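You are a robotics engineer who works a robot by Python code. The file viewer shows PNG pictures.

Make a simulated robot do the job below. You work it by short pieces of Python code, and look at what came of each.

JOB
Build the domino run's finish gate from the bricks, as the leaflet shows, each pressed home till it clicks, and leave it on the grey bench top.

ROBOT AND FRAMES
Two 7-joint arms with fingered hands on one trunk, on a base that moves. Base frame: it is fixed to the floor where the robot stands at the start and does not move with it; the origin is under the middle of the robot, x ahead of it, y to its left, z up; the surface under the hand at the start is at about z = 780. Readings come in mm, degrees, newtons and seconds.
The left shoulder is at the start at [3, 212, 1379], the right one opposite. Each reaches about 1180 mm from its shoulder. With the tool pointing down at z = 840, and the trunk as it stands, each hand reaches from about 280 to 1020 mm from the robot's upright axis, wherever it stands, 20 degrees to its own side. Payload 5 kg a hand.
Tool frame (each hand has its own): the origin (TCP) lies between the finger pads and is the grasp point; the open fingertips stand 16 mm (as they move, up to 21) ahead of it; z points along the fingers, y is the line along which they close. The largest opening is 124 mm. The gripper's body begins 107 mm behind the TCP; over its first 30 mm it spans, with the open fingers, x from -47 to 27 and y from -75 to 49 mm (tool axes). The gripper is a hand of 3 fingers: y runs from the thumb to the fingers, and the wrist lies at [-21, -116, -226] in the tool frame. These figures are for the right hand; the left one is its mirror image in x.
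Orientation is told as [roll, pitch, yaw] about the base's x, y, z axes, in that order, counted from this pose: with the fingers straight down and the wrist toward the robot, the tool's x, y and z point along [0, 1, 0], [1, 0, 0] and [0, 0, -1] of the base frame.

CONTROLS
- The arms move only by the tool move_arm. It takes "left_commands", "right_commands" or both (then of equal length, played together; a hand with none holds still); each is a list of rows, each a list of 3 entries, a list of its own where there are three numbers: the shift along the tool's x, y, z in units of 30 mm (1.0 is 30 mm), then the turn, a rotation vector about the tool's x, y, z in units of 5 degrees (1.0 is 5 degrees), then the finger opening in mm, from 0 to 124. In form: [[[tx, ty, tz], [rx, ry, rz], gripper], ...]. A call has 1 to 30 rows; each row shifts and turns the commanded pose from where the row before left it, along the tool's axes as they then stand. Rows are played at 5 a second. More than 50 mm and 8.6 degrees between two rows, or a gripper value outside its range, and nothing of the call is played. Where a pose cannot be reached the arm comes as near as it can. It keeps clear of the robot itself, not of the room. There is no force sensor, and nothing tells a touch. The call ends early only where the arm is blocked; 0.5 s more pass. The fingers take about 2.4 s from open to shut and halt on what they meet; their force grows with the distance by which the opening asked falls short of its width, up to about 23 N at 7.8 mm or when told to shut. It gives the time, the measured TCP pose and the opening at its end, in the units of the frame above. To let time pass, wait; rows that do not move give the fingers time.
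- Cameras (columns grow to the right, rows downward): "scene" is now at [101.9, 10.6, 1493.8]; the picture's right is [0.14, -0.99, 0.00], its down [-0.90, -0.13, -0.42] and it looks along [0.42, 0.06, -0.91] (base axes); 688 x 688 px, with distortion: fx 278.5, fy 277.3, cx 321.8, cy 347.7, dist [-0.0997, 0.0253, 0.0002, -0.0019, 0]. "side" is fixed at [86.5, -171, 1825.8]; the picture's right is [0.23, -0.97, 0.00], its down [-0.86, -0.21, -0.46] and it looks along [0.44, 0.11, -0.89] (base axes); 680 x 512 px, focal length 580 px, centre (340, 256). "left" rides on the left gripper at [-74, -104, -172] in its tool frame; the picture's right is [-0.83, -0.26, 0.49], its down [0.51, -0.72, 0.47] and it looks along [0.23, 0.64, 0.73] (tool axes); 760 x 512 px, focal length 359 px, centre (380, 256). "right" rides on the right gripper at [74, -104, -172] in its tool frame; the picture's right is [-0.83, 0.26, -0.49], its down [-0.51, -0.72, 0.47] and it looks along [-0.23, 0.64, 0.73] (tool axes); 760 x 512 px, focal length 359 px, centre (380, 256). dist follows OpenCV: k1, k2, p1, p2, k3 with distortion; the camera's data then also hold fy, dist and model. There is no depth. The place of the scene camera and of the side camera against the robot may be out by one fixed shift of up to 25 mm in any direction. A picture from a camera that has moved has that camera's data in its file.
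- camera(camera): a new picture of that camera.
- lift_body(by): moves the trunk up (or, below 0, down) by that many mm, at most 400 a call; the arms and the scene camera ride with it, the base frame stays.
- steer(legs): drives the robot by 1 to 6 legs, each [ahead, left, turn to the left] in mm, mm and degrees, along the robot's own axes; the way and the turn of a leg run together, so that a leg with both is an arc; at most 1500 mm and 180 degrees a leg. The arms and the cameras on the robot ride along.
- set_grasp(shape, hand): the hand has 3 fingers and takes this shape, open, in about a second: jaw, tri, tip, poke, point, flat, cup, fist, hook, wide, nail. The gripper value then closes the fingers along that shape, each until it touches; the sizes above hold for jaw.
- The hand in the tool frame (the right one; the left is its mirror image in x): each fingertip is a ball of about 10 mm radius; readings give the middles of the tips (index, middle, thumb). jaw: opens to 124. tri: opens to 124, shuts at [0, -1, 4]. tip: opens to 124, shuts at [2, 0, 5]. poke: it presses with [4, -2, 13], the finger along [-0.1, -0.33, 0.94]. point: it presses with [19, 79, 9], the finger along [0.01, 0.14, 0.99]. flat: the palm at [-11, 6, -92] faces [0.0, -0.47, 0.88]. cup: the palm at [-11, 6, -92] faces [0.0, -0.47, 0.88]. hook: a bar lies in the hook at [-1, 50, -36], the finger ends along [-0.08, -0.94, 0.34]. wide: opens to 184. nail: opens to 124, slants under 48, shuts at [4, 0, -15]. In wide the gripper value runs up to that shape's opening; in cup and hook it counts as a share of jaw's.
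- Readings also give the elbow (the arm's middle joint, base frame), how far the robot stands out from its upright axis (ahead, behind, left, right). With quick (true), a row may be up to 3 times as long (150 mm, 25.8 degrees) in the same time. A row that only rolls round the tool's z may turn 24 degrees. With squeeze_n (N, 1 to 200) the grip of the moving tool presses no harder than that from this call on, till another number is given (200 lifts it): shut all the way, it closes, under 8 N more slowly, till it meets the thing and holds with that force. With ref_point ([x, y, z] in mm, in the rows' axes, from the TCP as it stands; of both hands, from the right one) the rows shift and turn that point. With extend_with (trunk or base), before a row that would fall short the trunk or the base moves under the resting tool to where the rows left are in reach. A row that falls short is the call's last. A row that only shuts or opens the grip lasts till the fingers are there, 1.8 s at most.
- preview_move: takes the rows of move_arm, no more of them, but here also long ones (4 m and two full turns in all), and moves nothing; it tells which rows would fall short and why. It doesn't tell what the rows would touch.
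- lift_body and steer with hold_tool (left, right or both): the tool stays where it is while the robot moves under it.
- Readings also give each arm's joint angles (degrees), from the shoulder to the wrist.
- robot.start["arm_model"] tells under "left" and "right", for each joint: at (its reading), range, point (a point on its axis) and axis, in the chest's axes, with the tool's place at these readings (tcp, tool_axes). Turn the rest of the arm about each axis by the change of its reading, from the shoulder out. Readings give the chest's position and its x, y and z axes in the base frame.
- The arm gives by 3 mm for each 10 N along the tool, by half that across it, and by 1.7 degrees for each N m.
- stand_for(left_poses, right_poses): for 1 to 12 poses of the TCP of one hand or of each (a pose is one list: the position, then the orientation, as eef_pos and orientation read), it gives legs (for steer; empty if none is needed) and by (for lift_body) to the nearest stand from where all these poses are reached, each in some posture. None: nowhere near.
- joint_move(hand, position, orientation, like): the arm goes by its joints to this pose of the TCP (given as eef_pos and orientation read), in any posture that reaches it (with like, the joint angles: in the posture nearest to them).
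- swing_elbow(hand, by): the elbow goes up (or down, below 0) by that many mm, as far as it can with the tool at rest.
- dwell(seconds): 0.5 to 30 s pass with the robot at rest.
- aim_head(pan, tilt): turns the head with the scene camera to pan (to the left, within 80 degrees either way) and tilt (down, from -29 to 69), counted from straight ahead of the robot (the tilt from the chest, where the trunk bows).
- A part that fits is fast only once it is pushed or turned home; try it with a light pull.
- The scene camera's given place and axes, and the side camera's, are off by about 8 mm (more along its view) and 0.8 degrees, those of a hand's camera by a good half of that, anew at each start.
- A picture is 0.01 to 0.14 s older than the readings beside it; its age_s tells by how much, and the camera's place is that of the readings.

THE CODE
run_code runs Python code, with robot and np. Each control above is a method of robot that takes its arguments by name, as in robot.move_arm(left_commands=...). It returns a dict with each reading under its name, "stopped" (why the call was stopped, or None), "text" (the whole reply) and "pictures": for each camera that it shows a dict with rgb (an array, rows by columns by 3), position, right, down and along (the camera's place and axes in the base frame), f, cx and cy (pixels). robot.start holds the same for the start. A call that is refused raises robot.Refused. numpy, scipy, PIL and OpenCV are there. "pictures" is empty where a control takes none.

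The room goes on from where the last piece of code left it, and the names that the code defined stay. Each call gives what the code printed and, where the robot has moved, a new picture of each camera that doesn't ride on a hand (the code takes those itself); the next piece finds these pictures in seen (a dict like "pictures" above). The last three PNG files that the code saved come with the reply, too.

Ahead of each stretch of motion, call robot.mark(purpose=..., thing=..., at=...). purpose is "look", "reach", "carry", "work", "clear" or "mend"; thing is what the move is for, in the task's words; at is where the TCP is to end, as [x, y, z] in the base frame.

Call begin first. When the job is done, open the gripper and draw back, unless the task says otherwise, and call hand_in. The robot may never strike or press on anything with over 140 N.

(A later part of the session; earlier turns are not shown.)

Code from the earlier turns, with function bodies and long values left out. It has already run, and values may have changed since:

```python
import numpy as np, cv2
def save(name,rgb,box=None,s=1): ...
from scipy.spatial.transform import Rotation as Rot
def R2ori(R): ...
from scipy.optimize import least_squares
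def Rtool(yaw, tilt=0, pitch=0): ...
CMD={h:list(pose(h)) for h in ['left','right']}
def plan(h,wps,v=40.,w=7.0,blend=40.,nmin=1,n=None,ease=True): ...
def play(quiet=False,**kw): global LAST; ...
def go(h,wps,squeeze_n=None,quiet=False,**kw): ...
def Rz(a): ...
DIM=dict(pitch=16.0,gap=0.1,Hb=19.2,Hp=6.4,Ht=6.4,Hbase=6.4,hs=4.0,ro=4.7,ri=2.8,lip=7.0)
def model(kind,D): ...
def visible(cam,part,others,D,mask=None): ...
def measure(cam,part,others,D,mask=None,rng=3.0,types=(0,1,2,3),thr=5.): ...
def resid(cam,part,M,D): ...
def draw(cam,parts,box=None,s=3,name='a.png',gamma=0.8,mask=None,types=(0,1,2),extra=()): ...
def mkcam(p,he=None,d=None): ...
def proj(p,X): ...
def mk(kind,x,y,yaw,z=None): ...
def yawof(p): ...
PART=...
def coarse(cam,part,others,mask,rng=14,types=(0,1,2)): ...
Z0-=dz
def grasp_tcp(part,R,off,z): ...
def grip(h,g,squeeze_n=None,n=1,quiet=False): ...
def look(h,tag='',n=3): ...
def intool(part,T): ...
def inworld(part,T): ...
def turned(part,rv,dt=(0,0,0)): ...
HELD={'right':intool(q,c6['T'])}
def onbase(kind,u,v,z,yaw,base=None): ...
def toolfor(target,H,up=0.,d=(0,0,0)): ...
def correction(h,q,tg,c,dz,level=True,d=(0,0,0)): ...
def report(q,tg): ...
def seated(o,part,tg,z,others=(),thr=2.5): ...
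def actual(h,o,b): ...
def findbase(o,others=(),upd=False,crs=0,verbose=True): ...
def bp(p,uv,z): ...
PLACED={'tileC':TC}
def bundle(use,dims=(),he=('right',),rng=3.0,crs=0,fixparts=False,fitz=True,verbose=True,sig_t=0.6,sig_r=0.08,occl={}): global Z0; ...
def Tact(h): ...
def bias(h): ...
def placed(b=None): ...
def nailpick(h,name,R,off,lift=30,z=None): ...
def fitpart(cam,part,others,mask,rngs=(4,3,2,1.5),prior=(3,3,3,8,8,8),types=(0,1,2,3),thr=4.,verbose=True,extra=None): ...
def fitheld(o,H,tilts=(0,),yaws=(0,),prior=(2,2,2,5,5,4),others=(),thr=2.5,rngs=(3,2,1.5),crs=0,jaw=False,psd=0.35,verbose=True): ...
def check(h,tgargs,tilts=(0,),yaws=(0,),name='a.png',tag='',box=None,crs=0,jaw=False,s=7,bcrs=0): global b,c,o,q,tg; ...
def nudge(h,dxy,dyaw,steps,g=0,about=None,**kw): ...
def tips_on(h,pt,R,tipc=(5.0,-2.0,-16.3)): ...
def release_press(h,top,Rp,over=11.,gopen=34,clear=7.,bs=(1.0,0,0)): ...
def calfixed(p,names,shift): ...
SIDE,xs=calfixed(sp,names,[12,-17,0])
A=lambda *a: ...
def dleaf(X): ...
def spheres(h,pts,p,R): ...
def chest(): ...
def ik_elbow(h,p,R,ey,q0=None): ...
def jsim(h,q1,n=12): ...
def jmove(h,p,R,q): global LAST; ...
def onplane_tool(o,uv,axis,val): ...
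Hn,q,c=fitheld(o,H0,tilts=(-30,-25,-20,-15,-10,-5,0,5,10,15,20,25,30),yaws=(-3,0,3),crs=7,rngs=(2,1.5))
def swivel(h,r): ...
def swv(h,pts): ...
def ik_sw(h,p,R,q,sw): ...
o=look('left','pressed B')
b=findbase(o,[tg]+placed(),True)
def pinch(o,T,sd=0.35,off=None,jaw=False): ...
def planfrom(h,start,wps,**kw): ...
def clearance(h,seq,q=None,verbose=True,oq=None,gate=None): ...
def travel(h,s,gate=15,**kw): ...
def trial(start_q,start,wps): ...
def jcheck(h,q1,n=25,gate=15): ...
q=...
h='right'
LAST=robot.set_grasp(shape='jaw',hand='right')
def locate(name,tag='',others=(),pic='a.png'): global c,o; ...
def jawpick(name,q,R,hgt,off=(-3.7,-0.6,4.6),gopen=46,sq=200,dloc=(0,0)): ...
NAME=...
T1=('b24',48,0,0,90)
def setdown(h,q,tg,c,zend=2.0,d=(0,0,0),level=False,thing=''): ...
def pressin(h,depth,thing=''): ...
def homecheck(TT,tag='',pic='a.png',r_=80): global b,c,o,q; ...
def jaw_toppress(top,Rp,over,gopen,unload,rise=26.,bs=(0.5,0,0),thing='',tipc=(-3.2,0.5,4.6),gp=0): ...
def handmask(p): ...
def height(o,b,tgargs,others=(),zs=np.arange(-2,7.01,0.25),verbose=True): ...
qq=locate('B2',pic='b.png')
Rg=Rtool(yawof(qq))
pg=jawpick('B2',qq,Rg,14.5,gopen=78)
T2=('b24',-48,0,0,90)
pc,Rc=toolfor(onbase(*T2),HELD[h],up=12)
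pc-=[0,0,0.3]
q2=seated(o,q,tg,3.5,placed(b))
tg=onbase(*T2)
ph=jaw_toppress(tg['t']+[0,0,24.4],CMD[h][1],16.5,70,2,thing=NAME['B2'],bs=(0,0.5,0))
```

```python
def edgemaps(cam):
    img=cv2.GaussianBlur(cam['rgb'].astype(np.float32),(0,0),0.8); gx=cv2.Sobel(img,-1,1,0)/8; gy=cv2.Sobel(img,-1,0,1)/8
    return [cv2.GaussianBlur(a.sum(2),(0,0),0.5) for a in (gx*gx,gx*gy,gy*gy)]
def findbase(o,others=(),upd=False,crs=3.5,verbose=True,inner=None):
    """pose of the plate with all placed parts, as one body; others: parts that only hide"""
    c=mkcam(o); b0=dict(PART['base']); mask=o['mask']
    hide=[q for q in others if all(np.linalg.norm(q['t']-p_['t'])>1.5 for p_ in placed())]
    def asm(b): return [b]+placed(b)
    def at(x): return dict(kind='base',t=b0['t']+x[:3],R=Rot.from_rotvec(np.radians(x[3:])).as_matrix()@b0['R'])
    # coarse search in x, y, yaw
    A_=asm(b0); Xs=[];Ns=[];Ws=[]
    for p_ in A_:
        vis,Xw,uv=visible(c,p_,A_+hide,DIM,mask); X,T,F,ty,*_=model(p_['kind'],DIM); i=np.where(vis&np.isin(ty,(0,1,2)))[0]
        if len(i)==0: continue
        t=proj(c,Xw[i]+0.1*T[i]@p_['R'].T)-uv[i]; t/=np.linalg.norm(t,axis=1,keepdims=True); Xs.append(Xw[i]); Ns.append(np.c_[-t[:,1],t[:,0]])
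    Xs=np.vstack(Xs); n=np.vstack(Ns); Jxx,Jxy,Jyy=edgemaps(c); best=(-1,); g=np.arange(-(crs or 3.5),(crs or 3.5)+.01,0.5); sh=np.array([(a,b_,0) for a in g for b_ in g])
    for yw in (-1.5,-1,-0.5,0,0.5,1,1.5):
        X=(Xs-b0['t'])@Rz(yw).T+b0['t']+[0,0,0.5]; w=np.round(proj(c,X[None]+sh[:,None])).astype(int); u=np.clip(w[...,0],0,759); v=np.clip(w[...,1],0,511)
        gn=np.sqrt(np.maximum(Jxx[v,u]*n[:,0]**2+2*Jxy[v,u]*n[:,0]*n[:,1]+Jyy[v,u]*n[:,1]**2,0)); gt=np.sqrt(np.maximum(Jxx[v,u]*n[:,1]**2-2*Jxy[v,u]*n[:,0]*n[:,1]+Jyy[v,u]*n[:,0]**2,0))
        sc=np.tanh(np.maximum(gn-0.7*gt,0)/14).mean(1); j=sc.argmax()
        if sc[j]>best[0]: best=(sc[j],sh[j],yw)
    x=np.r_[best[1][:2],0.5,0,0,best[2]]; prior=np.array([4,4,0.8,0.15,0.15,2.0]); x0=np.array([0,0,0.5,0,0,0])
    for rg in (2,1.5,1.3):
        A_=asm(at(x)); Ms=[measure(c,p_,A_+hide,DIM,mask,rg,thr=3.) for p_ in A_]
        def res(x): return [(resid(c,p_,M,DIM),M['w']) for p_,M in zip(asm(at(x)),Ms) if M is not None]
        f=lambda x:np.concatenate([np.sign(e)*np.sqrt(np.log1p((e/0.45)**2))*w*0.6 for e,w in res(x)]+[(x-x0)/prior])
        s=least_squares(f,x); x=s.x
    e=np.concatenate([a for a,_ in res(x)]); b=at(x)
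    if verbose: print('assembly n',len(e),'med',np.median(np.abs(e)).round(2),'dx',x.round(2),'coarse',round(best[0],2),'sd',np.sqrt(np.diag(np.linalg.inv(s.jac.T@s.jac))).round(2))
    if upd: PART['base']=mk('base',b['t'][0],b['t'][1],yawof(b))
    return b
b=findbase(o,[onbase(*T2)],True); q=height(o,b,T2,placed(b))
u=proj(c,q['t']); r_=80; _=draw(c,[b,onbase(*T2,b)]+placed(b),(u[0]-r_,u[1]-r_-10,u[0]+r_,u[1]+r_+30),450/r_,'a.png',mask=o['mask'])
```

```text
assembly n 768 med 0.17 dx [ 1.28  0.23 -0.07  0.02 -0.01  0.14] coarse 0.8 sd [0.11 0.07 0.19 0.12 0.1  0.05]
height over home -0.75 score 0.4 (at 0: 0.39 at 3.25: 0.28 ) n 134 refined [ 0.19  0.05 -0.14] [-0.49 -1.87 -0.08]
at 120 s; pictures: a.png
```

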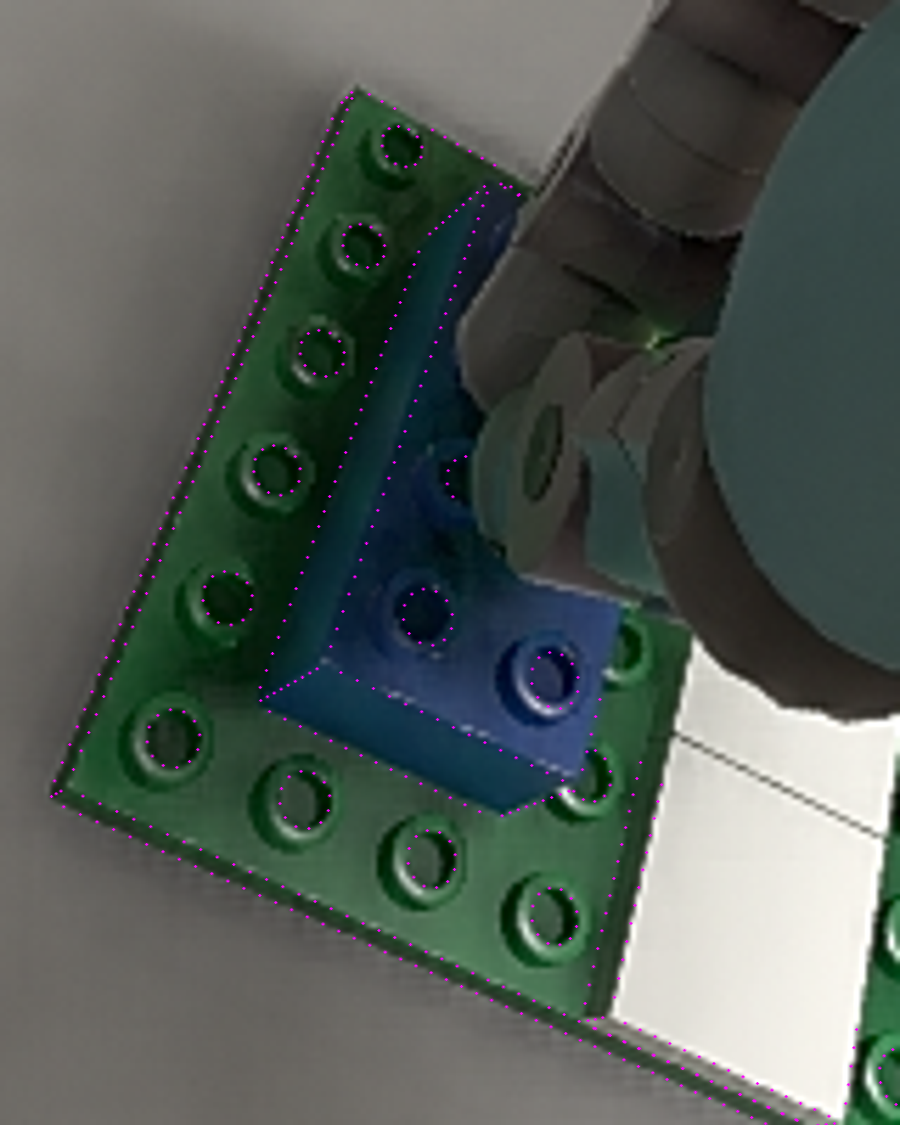

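```python
PLACED['B2']=T2
Rg=Rtool(yawof(PART['s1'])+270); print(R2ori(Rg)); pg=grasp_tcp(PART['s1'],Rg,(-3.2,-0.6,4.6),Z0+12.5); p0=CMD[h][0]
s=plan(h,[(np.r_[p0[:2],862],None,0),(pg+[0,-25,72],Rg,46),(pg+[0,0,42],Rg,46)],v=40,blend=25)
q_=clearance(h,s)
TS1=('slope',-48,-16,19.2,-90); Hs=intool(PART['s1'],(pg,Rg)); pc,Rc=toolfor(onbase(*TS1),Hs,up=12); print(pc,R2ori(Rc))
clearance(h,planfrom(h,(pg,Rg,0),[(pg+[0,-2,60],None,0),((330,-20,880),Rtool(140),0),(pc+[0,10,35],Rc,0),(pc,Rc,0)]),q_)
robot.mark(purpose='reach',thing=NAME['s1'],at=pg.tolist())
travel(h,s)
qq=locate('s1',pic='b.png')
```

```text
[ 0.          0.         98.84714371]
right 12 rows, ik True {'wall': (30, 'fing', 11), 'leaf': (92, 'wrist', 11), 'other': (107, 'wrist', 9)} end q [ 61.   5. -84.  83.  71. -54. -28.] elbow [ 261. -326. 1103.] swivel 64
[ 333.9150295  -131.77843829  833.71118819] [  0.           0.         179.34507564]
right 16 rows, ik True {'wall': (30, 'fing', 0), 'leaf': (89, 'wrist', 0), 'other': (114, 'wrist', 2)} end q [  68.   26.  -90.   91.   97.  -93. -114.] elbow [ 260. -498. 1163.] swivel 80
right 12 rows, ik True {'wall': (30, 'fing', 11), 'leaf': (92, 'wrist', 11), 'other': (107, 'wrist', 9)} end q [ 61.   5. -84.  83.  71. -54. -28.] elbow [ 261. -326. 1103.] swivel 64
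t=123.3 right pos [353.5 209.1 840.7] ori [-0.1, 0.0, 98.4] w 45.7 err [2.8 1.5 2.6] rerr [ 0.01 -0.1  -0.45] tips [[8.5, 32.7, 4.6], [-16.3, 32.1, 5.3], [0.1, -33.2, 3.6]] elb [266.0, -325.8, 1102.8] q [61.1, 4.6, -84.1, 83.0, 70.1, -54.0, -26.8] stopped None
obs 37 hover s1 cam in tool [  70.5 -103.3 -171.1] [-0.2308  0.6422  0.731 ] [-0.83    0.2622 -0.4924]
fit slope n 123 med 0.1 dx [ 0.28 -0.24  0.14  0.02  0.01  0.23] sd [0.12 0.24 0.44 0.15 0.15 0.3 ]
s1 [353.2 209.2 779.2] -170.9 was [354.  207.5 779. ] -171.2 bias [4.4 2.2 2.2]
at 123 s; pictures: scene, side, b.png
```

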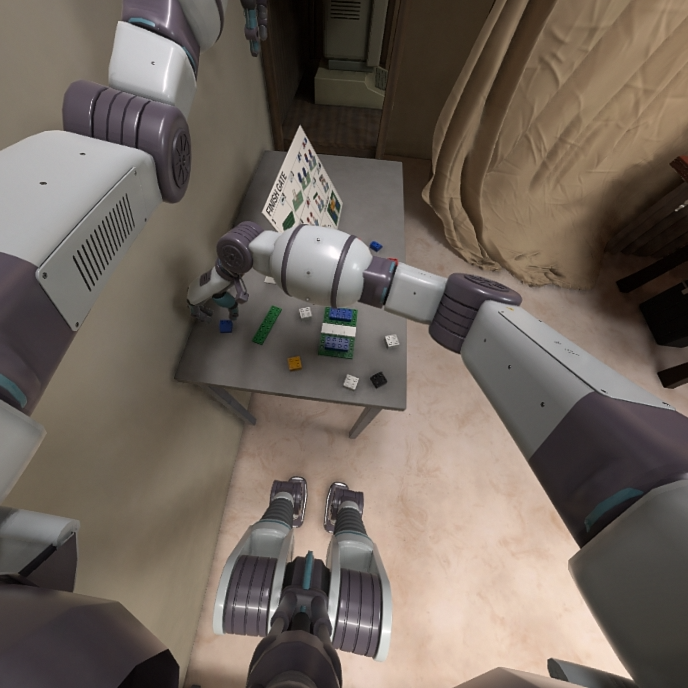

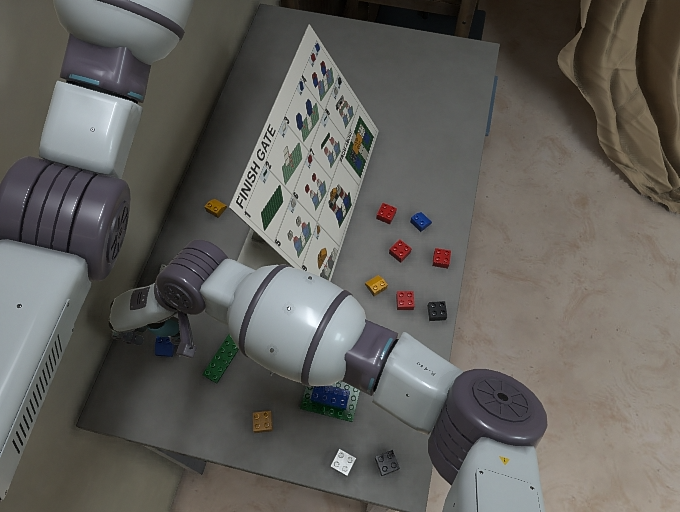

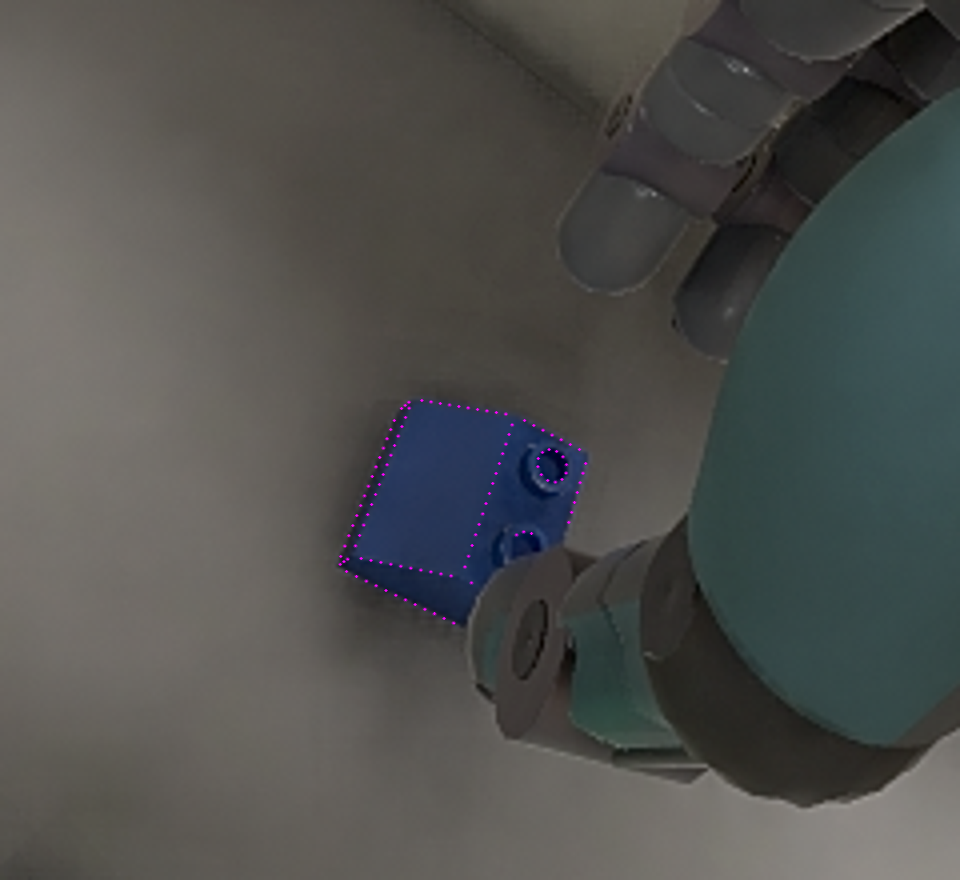

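```python
def jawpick(name,q,R,hgt,off=(-3.7,-0.6,4.6),gopen=46,sq=200,pic='b.png',bs=None):
    global o,c
    h='right'; bs=0.4*bias(h)+0.6*np.array([1.2,0.2,0]) if bs is None else np.array(bs); pt=0.5*(q['t']+PART[name]['t']); off=np.array(off,float)
    pg=np.r_[pt[:2],Z0+hgt]-R@off-np.array([bs[0],bs[1],0.5])
    robot.mark(purpose='reach',thing=NAME[name],at=pg.tolist())
    go(h,[(pg+(CMD[h][0]-pg)*[0,0,0.5],R,gopen),(pg,R,gopen)],v=14,blend=8,quiet=True)
    o=look(h,'at '+name); c=mkcam(o); T=c['T']; q=dict(PART[name]); s_=coarse(c,q,[],o['mask'],4)
    if s_ is not None: q['t']=bp(c,proj(c,q['t'])+s_,q['t'][2])
    q=fitpart(c,q,[],o['mask'],prior=(3,3,0.6,.15,.15,2),rngs=(2.5,2,1.5))
    e=q['t']+[0,0,hgt]-(T[0]+T[1]@off); print('grasp error',e.round(1),'in tool',(T[1].T@e).round(1))
    if np.abs(e).max()>4: draw(c,[q],(280,220,480,440),4,'a.png',mask=o['mask']); raise RuntimeError('look first')
    e=np.where(np.abs(e)>0.7,e,0); pg=pg+e
    play(right=[(pg,R,gopen-8),(pg,R,0)],squeeze_n=sq,quiet=True); 
    grip(h,0)
    Hn=intool(q,(T[0]+e,T[1])); tp=np.array(LAST['right_fingertips']); j=np.argmax(np.abs(Hn['R'][1])); n=Hn['R'][:,j]*np.sign(Hn['R'][1,j])
    mid=0.25*(tp[0]+tp[1])+0.5*tp[2]; Hn['t']=Hn['t']+n*((mid-Hn['t'])@n+0.2); HELD[h]=Hn; print('held',Hn['t'].round(1))
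    if pic: draw(c,[q],(290,230,470,430),4,pic,mask=o['mask'])
    return pg
Rg=Rtool(yawof(qq)+270); pg=jawpick('s1',qq,Rg,12.5,off=(-3.2,-0.6,4.6))
pc,Rc=toolfor(onbase(*TS1),HELD[h],up=12); pc-=[0.8,0.3,0.5]
robot.mark(purpose='carry',thing=NAME['s1'],at=pc.tolist())
travel(h,plan(h,[(pg+[0,-2,65],None,0),((330,-20,885),Rtool(140),0),(pc+[0,6,38],Rc,0),(pc,Rc,0)],v=36,blend=25))
check(h,TS1,tilts=(-4,0,4),crs=4,jaw=True,bcrs=5)
```

```text
obs 38 at s1 cam in tool [  72.6 -104.  -170.8] [-0.2318  0.6412  0.7316] [-0.8308  0.2607 -0.4916]
fit slope n 96 med 0.13 dx [ 0.03 -0.2   0.21  0.04  0.02  0.03] sd [0.14 0.34 0.5  0.15 0.15 0.36]
grasp error [0.  0.4 0.1] in tool [-0.1  0.4 -0.1]
t=126.3 right pos [349.2 208.6 796.6] ori [0.0, -0.2, 99.0] w 31.2 err [1.4 1.2 1. ] rerr [ 0.2   0.03 -0.08] tips [[9.2, 23.9, 3.7], [-14.1, 25.4, 2.7], [1.4, -21.3, 2.0]] elb [253.7, -322.5, 1084.2] q [59.0, 4.1, -85.8, 79.6, 70.4, -50.9, -30.1] stopped None
held [-3.3  1.9 17. ]
right 17 rows, ik True {'wall': (30, 'fing', 0), 'leaf': (91, 'wrist', 0), 'other': (105, 'wrist', 2)} end q [  68.   26.  -90.   92.   97.  -93. -114.] elbow [ 264. -499. 1164.] swivel 81
t=130.1 right pos [ 333.4 -132.8  835.2] ori [0.0, -0.3, 179.4] w 27.2 err [-2.2 -0.6  2.1] rerr [-0.02  0.37 -0.07] tips [[8.2, 20.0, 4.4], [-15.3, 25.7, 5.2], [1.4, -18.2, 1.9]] elb [261.1, -501.5, 1159.8] q [67.1, 26.1, -89.0, 91.9, 97.1, -93.8, -113.5] stopped None
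obs 39  cam in tool [  74.4 -106.2 -171.6] [-0.2316  0.64    0.7326] [-0.8302  0.2625 -0.4917]
 start (-4, 0) score 0.499 in tool [-6.9  2.6 20.2] rpy [ -2.78   5.05 -97.53] pinch 0.01
 start (4, 0) score 0.494 in tool [-6.8  2.4 20.4] rpy [ -2.08   4.06 -97.29] pinch -0.04
 start (0, 0) score 0.469 in tool [-6.4  2.4 18.6] rpy [ -2.25   4.5  -97.32] pinch -0.01
fit slope n 35 med 0.1 dx [-0.06 -0.01  0.13 -0.02  0.54 -0.1 ] sd [0.72 0.28 0.79 1.44 4.38 1.32]
assembly n 930 med 0.2 dx [-0.57  0.05  0.28  0.04 -0.07 -0.05] coarse 0.74 sd [0.08 0.09 0.21 0.11 0.12 0.06]
OFFSET (base axes) [-2.1   2.45 10.02] turn [ 4.97  3.31 -6.68]
at 130 s; pictures: scene, side, b.png, a.png
```

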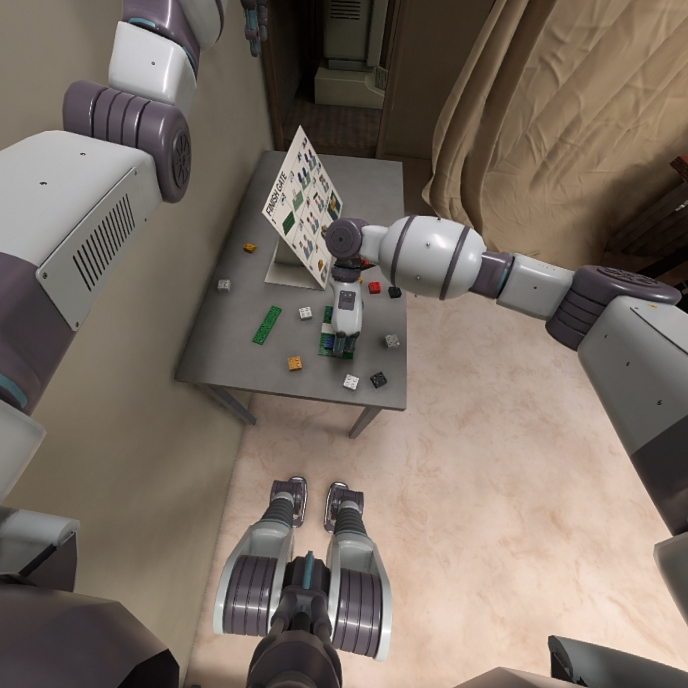

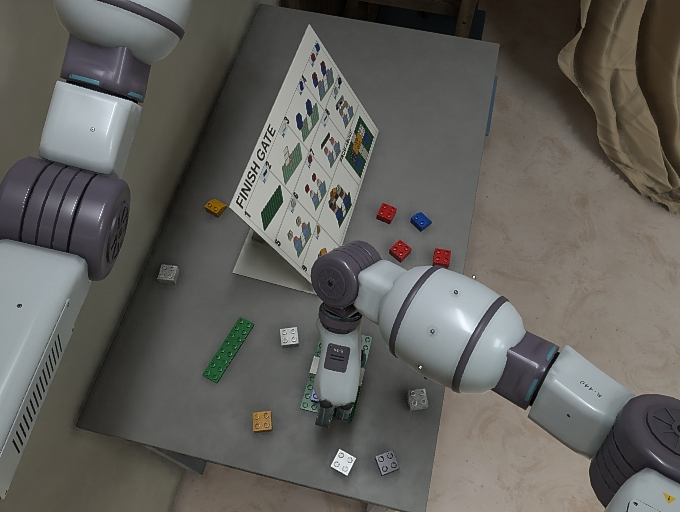

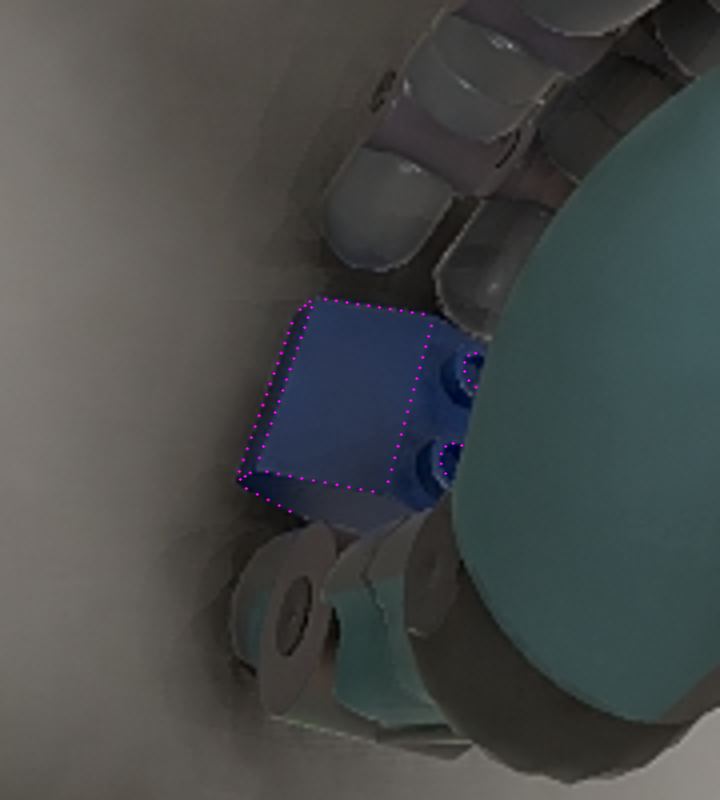

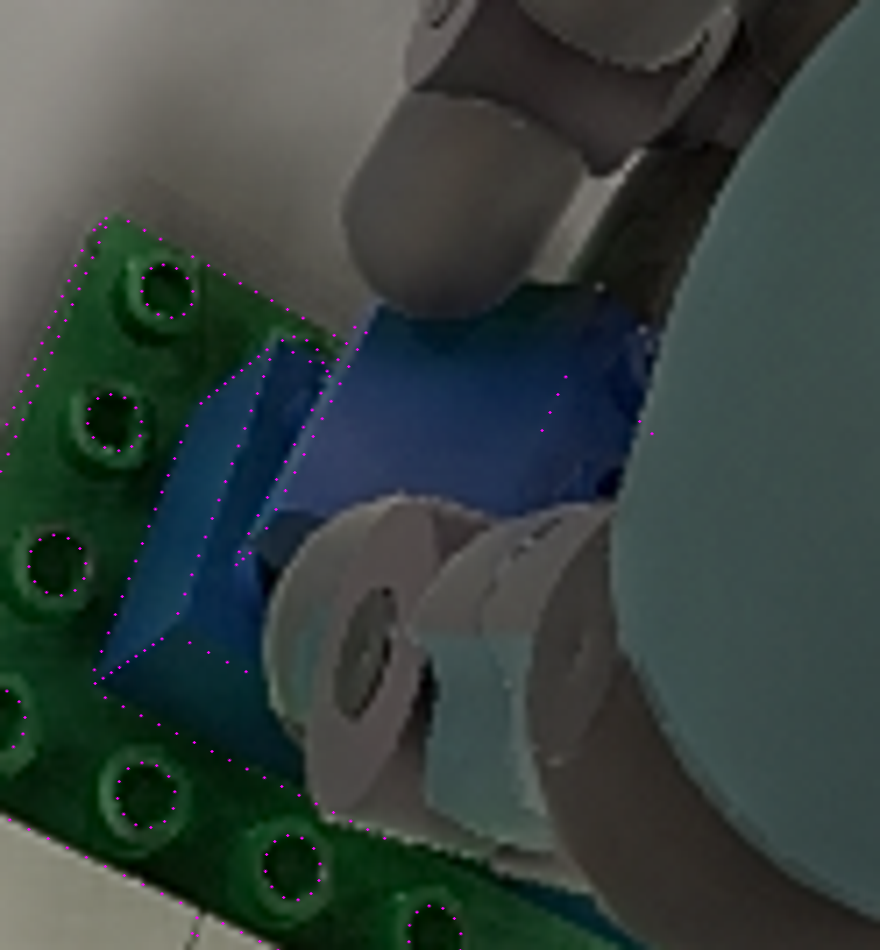

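```python
o=look(h,'s1 held',n=10)
im=(255*np.clip(o['rgb']/255.*2.0,0,1)**0.8)
save('a.png',im,(340,275,430,365),12)
sp2=dict(SIDE); sp2['rgb']=robot.camera(camera='side')['pictures']['side']['rgb']
save('b.png',sp2['rgb'],(290,370,380,440),10)
print(o['tips'])
```

```text
obs 40 s1 held cam in tool [  74.4 -106.2 -171.6] [-0.2316  0.64    0.7326] [-0.8302  0.2625 -0.4917]
[[  8.2  20.    4.4]
 [-15.3  25.7   5.2]
 [  1.4 -18.2   1.9]]
at 130 s; pictures: a.png, b.png
```

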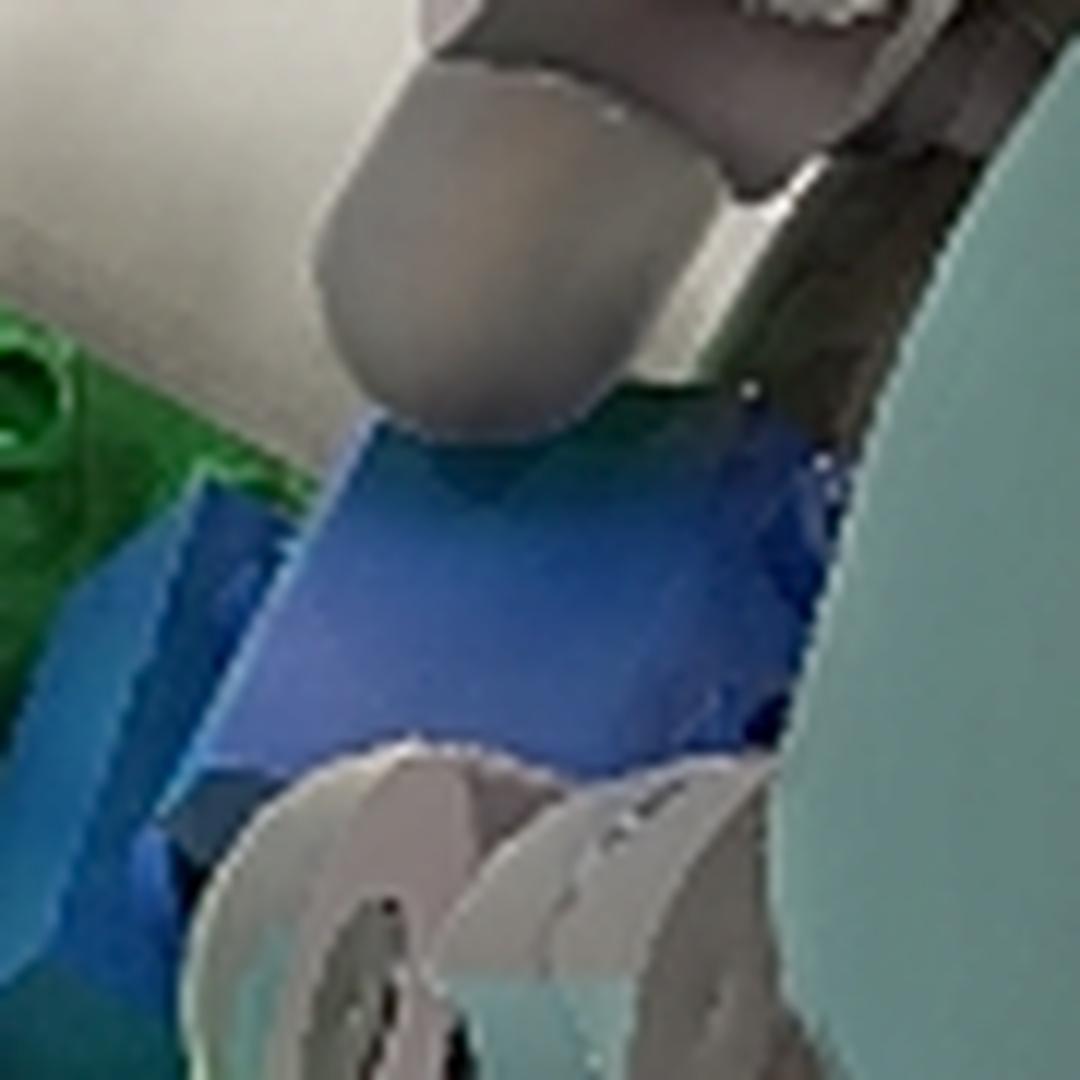

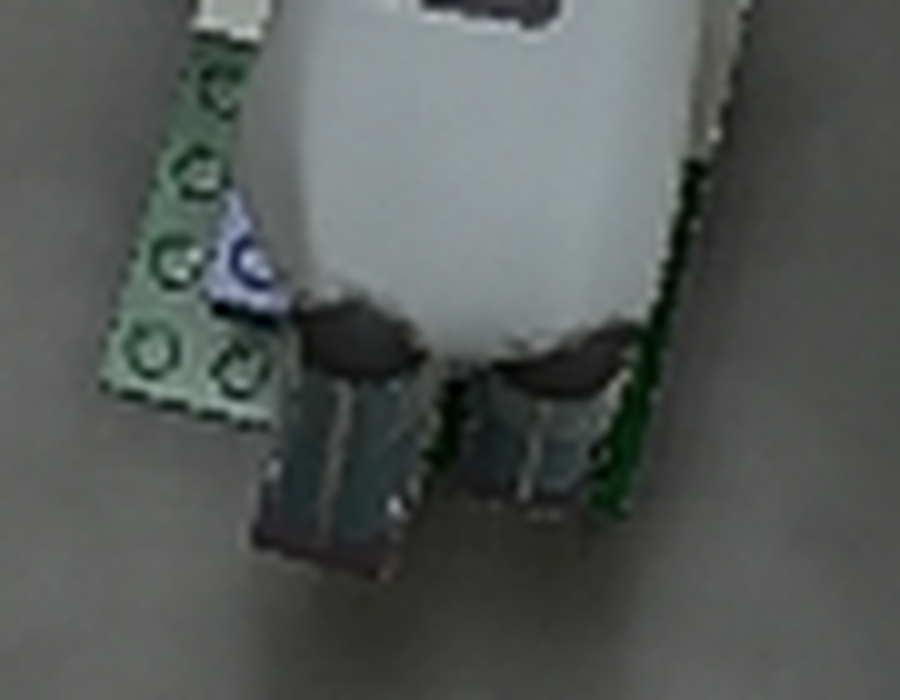

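```python
def fitpl(cam,part,pts,lines,prior=(5,5,5,20,20,20),extra=None):
    def f(x):
        q=turned(part,x[3:],x[:3]); W=lambda X:proj(cam,np.array(X,float)@q['R'].T+q['t']); out=[]
        for X,uv,sd in pts: out+=list((W(X)-uv)/sd)
        for A_,B_,uv,sd in lines:
            a,b_=W(A_),W(B_); d=(b_-a)/np.linalg.norm(b_-a); out.append(((uv-a)@[-d[1],d[0]])/sd)
        return np.r_[out,x/np.array(prior),extra(q) if extra else []]
    s=least_squares(f,np.zeros(6)); print('res',s.fun.round(1),'sd',np.sqrt(np.diag(np.linalg.inv(s.jac.T@s.jac))).round(2)); return turned(part,s.x[3:],s.x[:3])
U=lambda x,y:(np.array([x,y])+0.5)/12-0.5+[340,275]
a=15.8; lip=DIM['lip']; c=mkcam(o)
q=fitpl(c,q,[((a,a,lip),U(200,768),0.4),((a,a,0),U(155,826),0.5),((0,-a,19.2),U(748,390),0.5)],
 [((a,a,lip),(a,-a,lip),U(378,425),0.3),((a,-a,lip),(0,-a,19.2),U(620,382),0.3),((a,a,lip),(0,a,19.2),U(295,772),0.4),((a,a,0),(-a,a,0),U(210,868),0.6),((0,a,19.2),(0,-a,19.2),U(635,700),1.0),((0,-a,19.2),(-a,-a,19.2),U(825,448),0.6)])
tg=onbase(*TS1,b); report(q,tg); Ht=intool(q,c['T']); print(Ht['t'].round(1))
for t_ in o['tips']: print('tip in part',(q['R'].T@(c['T'][0]+c['T'][1]@t_-q['t'])).round(1))
cc=dict(c); cc['rgb']=im.astype(np.uint8); _=draw(cc,[q],(340,275,430,365),11,'a.png',gamma=1)
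```

```text
res [ 0.9 -1.  -0.8  0.7 -0.   0.6  0.   0.2 -0.7 -0.   1.1  0.5 -0.5  0.1
  0.   0.  -0.6 -0.2] sd [1.19 0.73 1.96 1.37 1.5  0.59]
OFFSET (base axes) [-2.47  2.97 10.28] turn [  7.03  -8.72 -10.  ]
[-7.4  3.1 19.8]
tip in part [ 16.  -11.3  19.6]
tip in part [ -6.  -21.1  17.5]
tip in part [ 3.1 25.1 14.7]
at 130 s; pictures: a.png
```

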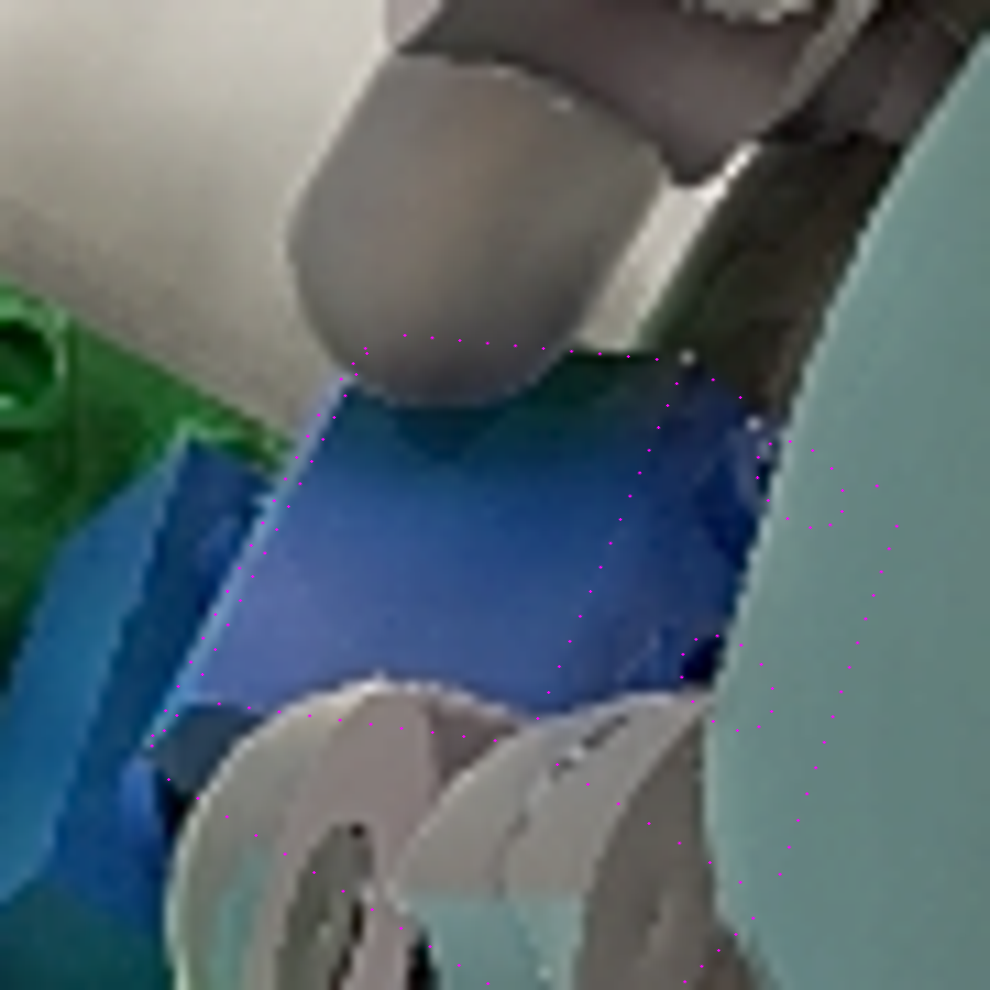

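```python
def slopecontacts(o,c):
    W=[c['T'][0]+c['T'][1]@t_ for t_ in o['tips']]
    def ex(q):
        L=[q['R'].T@(w-q['t']) for w in W]
        return [(L[1][1]+L[2][1])/2/0.5,((L[0]-[15.8,0,7])@[0.611,0,0.791]-9.0)/1.0]
    return ex
PTS=[((a,a,lip),U(200,768),0.4),((a,a,0),U(155,826),0.5),((0,-a,19.2),U(748,390),0.5)]
LNS=[((a,a,lip),(a,-a,lip),U(378,425),0.3),((a,-a,lip),(0,-a,19.2),U(620,382),0.3),((a,a,lip),(0,a,19.2),U(295,772),0.4),((a,a,0),(-a,a,0),U(210,868),0.6),((0,a,19.2),(0,-a,19.2),U(635,700),1.0),((0,-a,19.2),(-a,-a,19.2),U(825,448),0.6)]
q=fitpl(c,q,PTS,LNS,extra=slopecontacts(o,c)); report(q,tg); HELD[h]=intool(q,c['T']); print(HELD[h]['t'].round(1))
for t_ in o['tips']: print('tip in part',(q['R'].T@(c['T'][0]+c['T'][1]@t_-q['t'])).round(1))
p1,R1=correction(h,q,tg,c,8.5,d=(-0.7,0,0)); print(p1,R2ori(R1))
robot.mark(purpose='carry',thing=NAME['s1'],at=p1.tolist())
travel(h,plan(h,[(p1,R1,0)],v=3,w=4))
o=look(h,'s1 level',n=8); c=mkcam(o); b=findbase(o,[inworld(HELD[h],c['T'])],True); tg=onbase(*TS1,b); q=inworld(HELD[h],c['T']); report(q,tg)
im=(255*np.clip(o['rgb']/255.*2.0,0,1)**0.8); cc=dict(c); cc['rgb']=im.astype(np.uint8); _=draw(cc,[q]+placed(b),(340,275,430,365),12,'a.png',gamma=1)
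```

```text
res [ 0.9 -1.1 -1.1  1.1  0.4  0.6  0.1  0.1 -0.4 -0.5  0.8  0.8  0.3 -0.2
  0.4 -0.  -0.1 -0.   0.6 -0.4] sd [0.35 0.24 0.61 1.33 1.19 0.45]
OFFSET (base axes) [-0.92  2.14 12.52] turn [  7.2   -9.9  -10.32]
[-6.6  1.6 17.6]
tip in part [ 15.7 -12.9  17.9]
tip in part [ -6.3 -22.7  16. ]
tip in part [ 2.7 23.3 12.2]
[ 339.94892208 -131.77912041  828.97648804] [   5.49471982  -10.84916587 -171.35412163]
right 6 rows, ik True {'wall': (333, 'wrist', 5), 'leaf': (93, 'wrist', 5), 'other': (261, 'wrist', 2)} end q [  68.   18.  -92.   80.  102. -106. -121.] elbow [ 283. -437. 1156.] swivel 81
t=131.8 right pos [ 339.4 -132.   830.3] ori [5.9, -10.8, -171.6] w 26.5 err [-0.5 -0.2  1.3] rerr [-0.39 -0.11 -0.17] tips [[8.5, 20.4, 3.8], [-14.9, 25.8, 5.1], [1.4, -18.2, 1.9]] elb [293.1, -433.7, 1172.9] q [71.3, 17.9, -96.6, 79.9, 104.9, -103.4, -121.6] stopped None
obs 41 s1 level cam in tool [  73.  -104.9 -170.7] [-0.2332  0.6414  0.731 ] [-0.8292  0.2616 -0.4939]
assembly n 854 med 0.22 dx [-0.89 -0.04 -0.54  0.01 -0.09 -0.12] coarse 0.7 sd [0.12 0.05 0.19 0.1  0.11 0.05]
OFFSET (base axes) [1.08 1.01 7.99] turn [-0.22 -0.38  0.03]
at 132 s; pictures: scene, side, a.png
```

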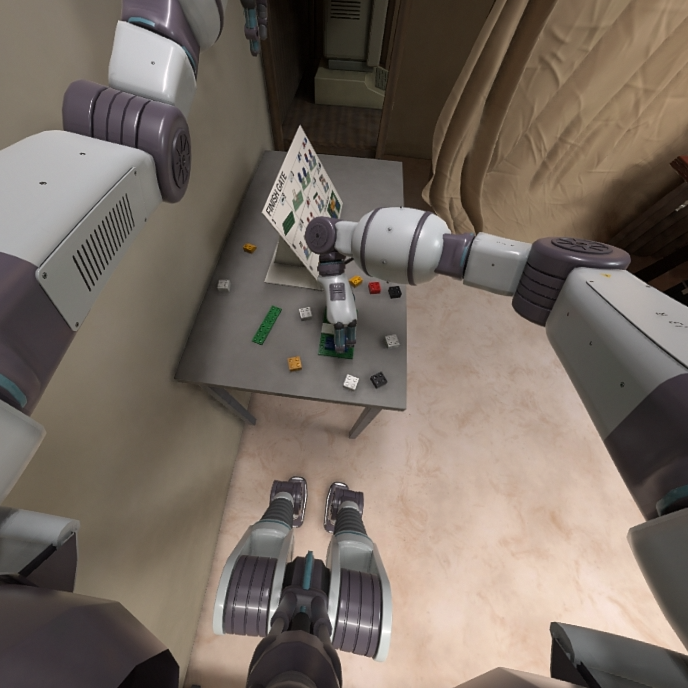

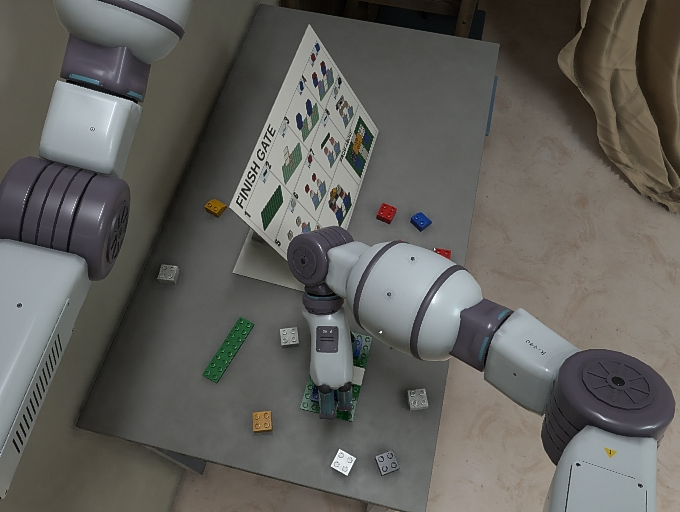

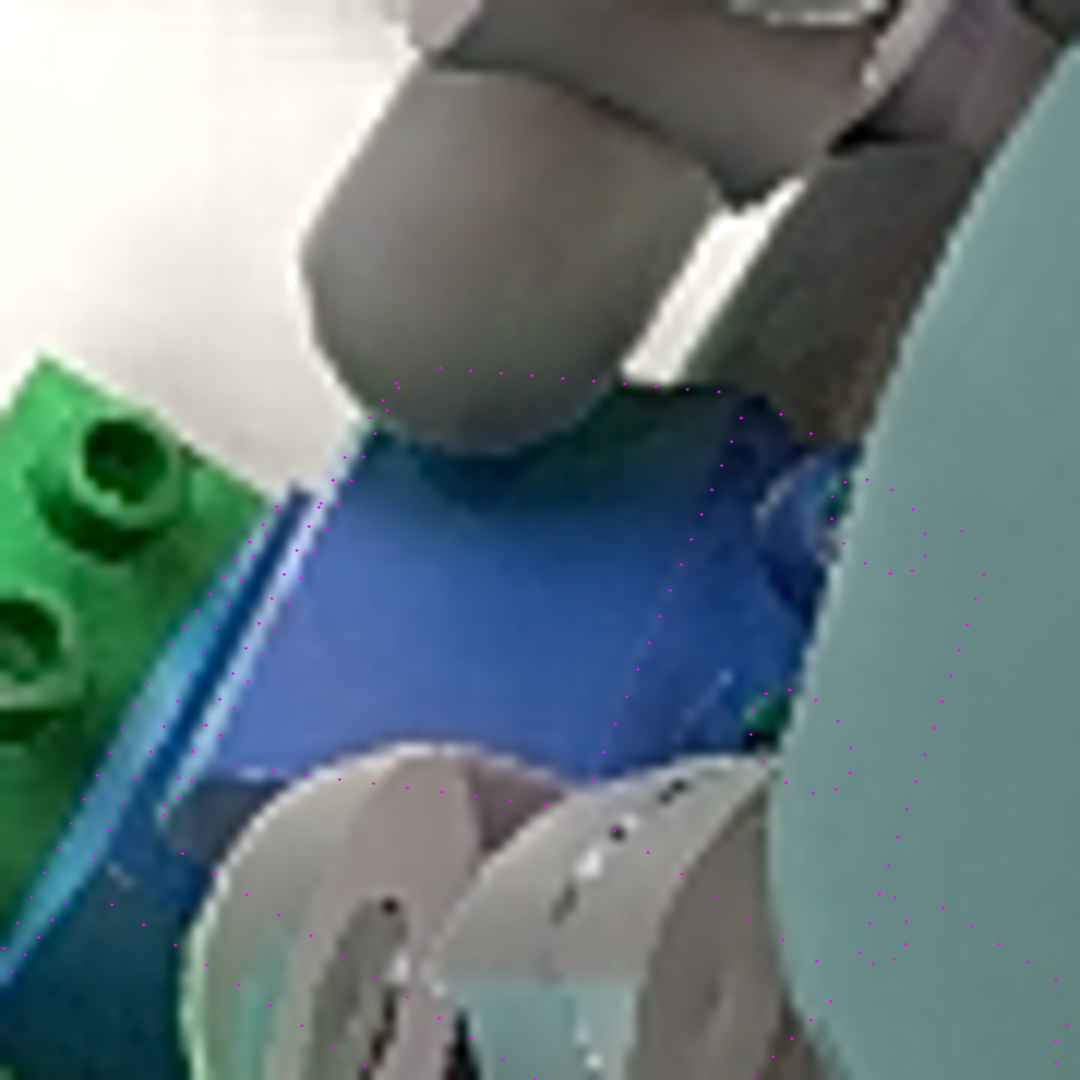

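```python
setdown(h,q,tg,c,2.0,d=(-0.1,0,0),thing=NAME['s1'])
def manualcheck(TT,gain=2.0):
    global o,c,b,tg,q
    o=look(h,'held',n=8); c=mkcam(o); b=findbase(o,[inworld(HELD[h],c['T'])],True); tg=onbase(*TT,b); q=inworld(HELD[h],c['T']); report(q,tg)
    im=(255*np.clip(o['rgb']/255.*gain,0,1)**0.8); cc=dict(c); cc['rgb']=im.astype(np.uint8); draw(cc,[q]+placed(b),(335,275,430,375),10,'a.png',gamma=1)
manualcheck(TS1,1.7)
```

```text
t=132.8 right pos [ 339.2 -131.5  825.3] ori [5.5, -10.8, -171.7] w 26.5 err [0.4 1.3 2.3] rerr [ 0.   -0.05 -0.31] tips [[8.5, 20.4, 3.8], [-14.9, 25.8, 5.1], [1.4, -18.2, 1.9]] elb [293.2, -433.8, 1171.0] q [70.9, 18.0, -96.5, 79.7, 104.6, -103.2, -121.8] stopped None
obs 42 held cam in tool [  74.1 -104.  -173.4] [-0.2302  0.6396  0.7334] [-0.8311  0.2627 -0.49  ]
assembly n 900 med 0.21 dx [ 0.93  1.23  0.41  0.1  -0.09  0.19] coarse 0.71 sd [0.11 0.05 0.18 0.1  0.11 0.05]
OFFSET (base axes) [-0.14  0.01  3.4 ] turn [-0.02 -0.4  -0.3 ]
at 133 s; pictures: scene, side, a.png
```

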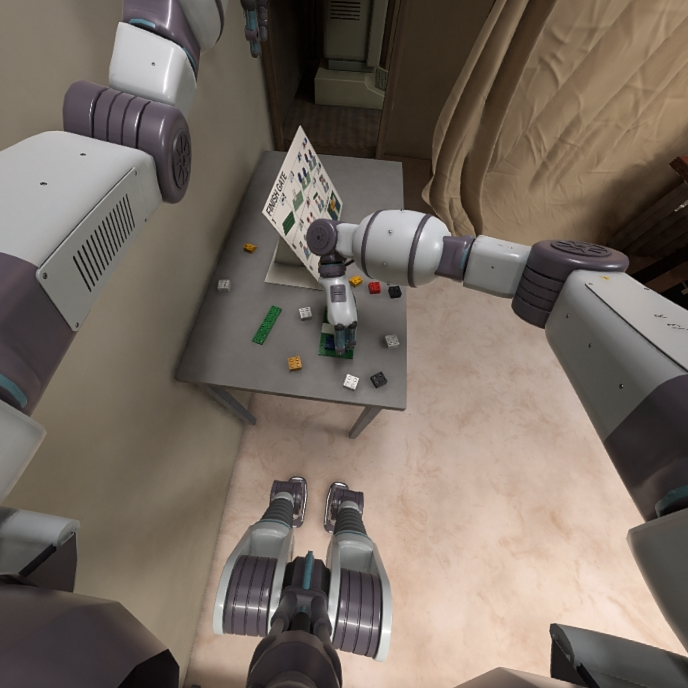

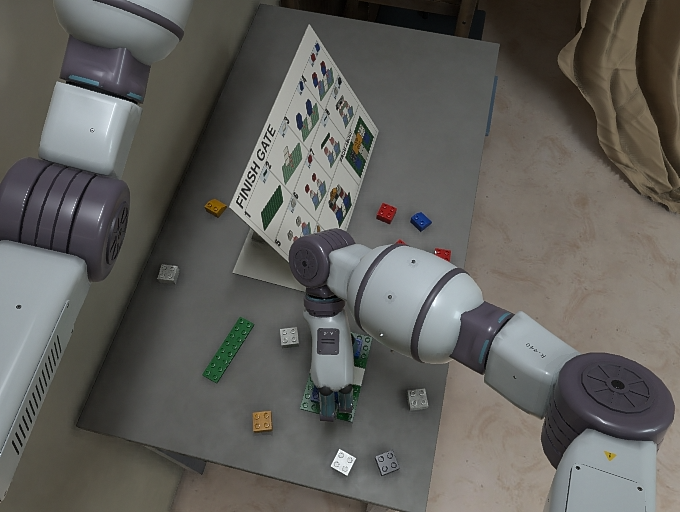

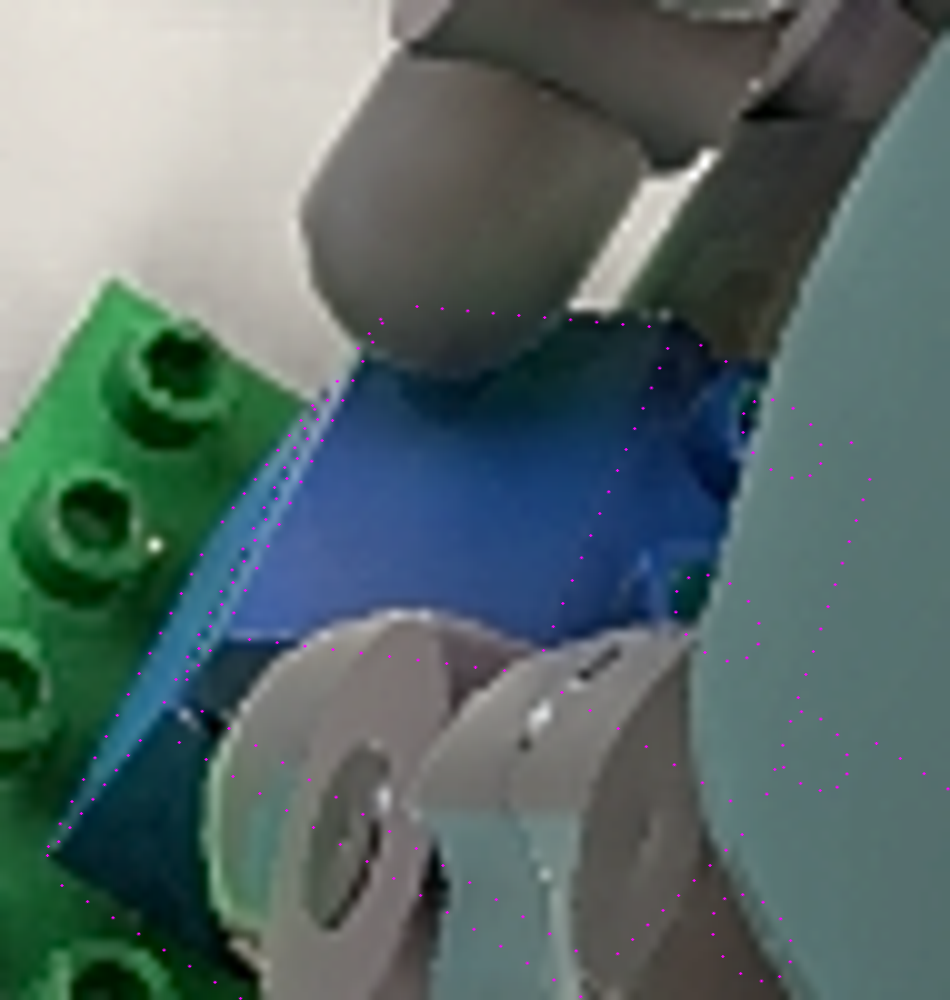

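```python
pressin(h,12.5,NAME['s1'])
manualcheck(TS1,1.7); q=height(o,b,TS1,placed(b))
```

```text
t=134.3 right pos [ 339.3 -132.2  821.9] ori [5.6, -11.0, -171.6] w 27.6 err [ 0.5  0.6 11.4] rerr [-0.12  0.13 -0.19] tips [[7.5, 20.7, 4.6], [-16.2, 26.1, 4.9], [1.9, -17.7, 2.5]] elb [289.7, -430.2, 1169.5] q [70.5, 17.5, -96.5, 78.5, 104.2, -103.5, -122.7] stopped None
obs 43 held cam in tool [  73.1 -105.8 -170.9] [-0.231   0.6406  0.7323] [-0.8298  0.2634 -0.4922]
assembly n 779 med 0.21 dx [-0.51 -0.44  0.94  0.04 -0.13 -0.09] coarse 0.75 sd [0.12 0.05 0.18 0.1  0.11 0.05]
OFFSET (base axes) [ 0.98  0.1  -1.84] turn [-0.02 -0.14 -0.07]
height over home -1.25 score 0.61 (at 0: 0.58 at 3.25: 0.33 ) n 22 refined [ 0.01 -0.02 -1.5 ] [-0.09 -0.04  0.05]
at 134 s; pictures: scene, side, a.png
```

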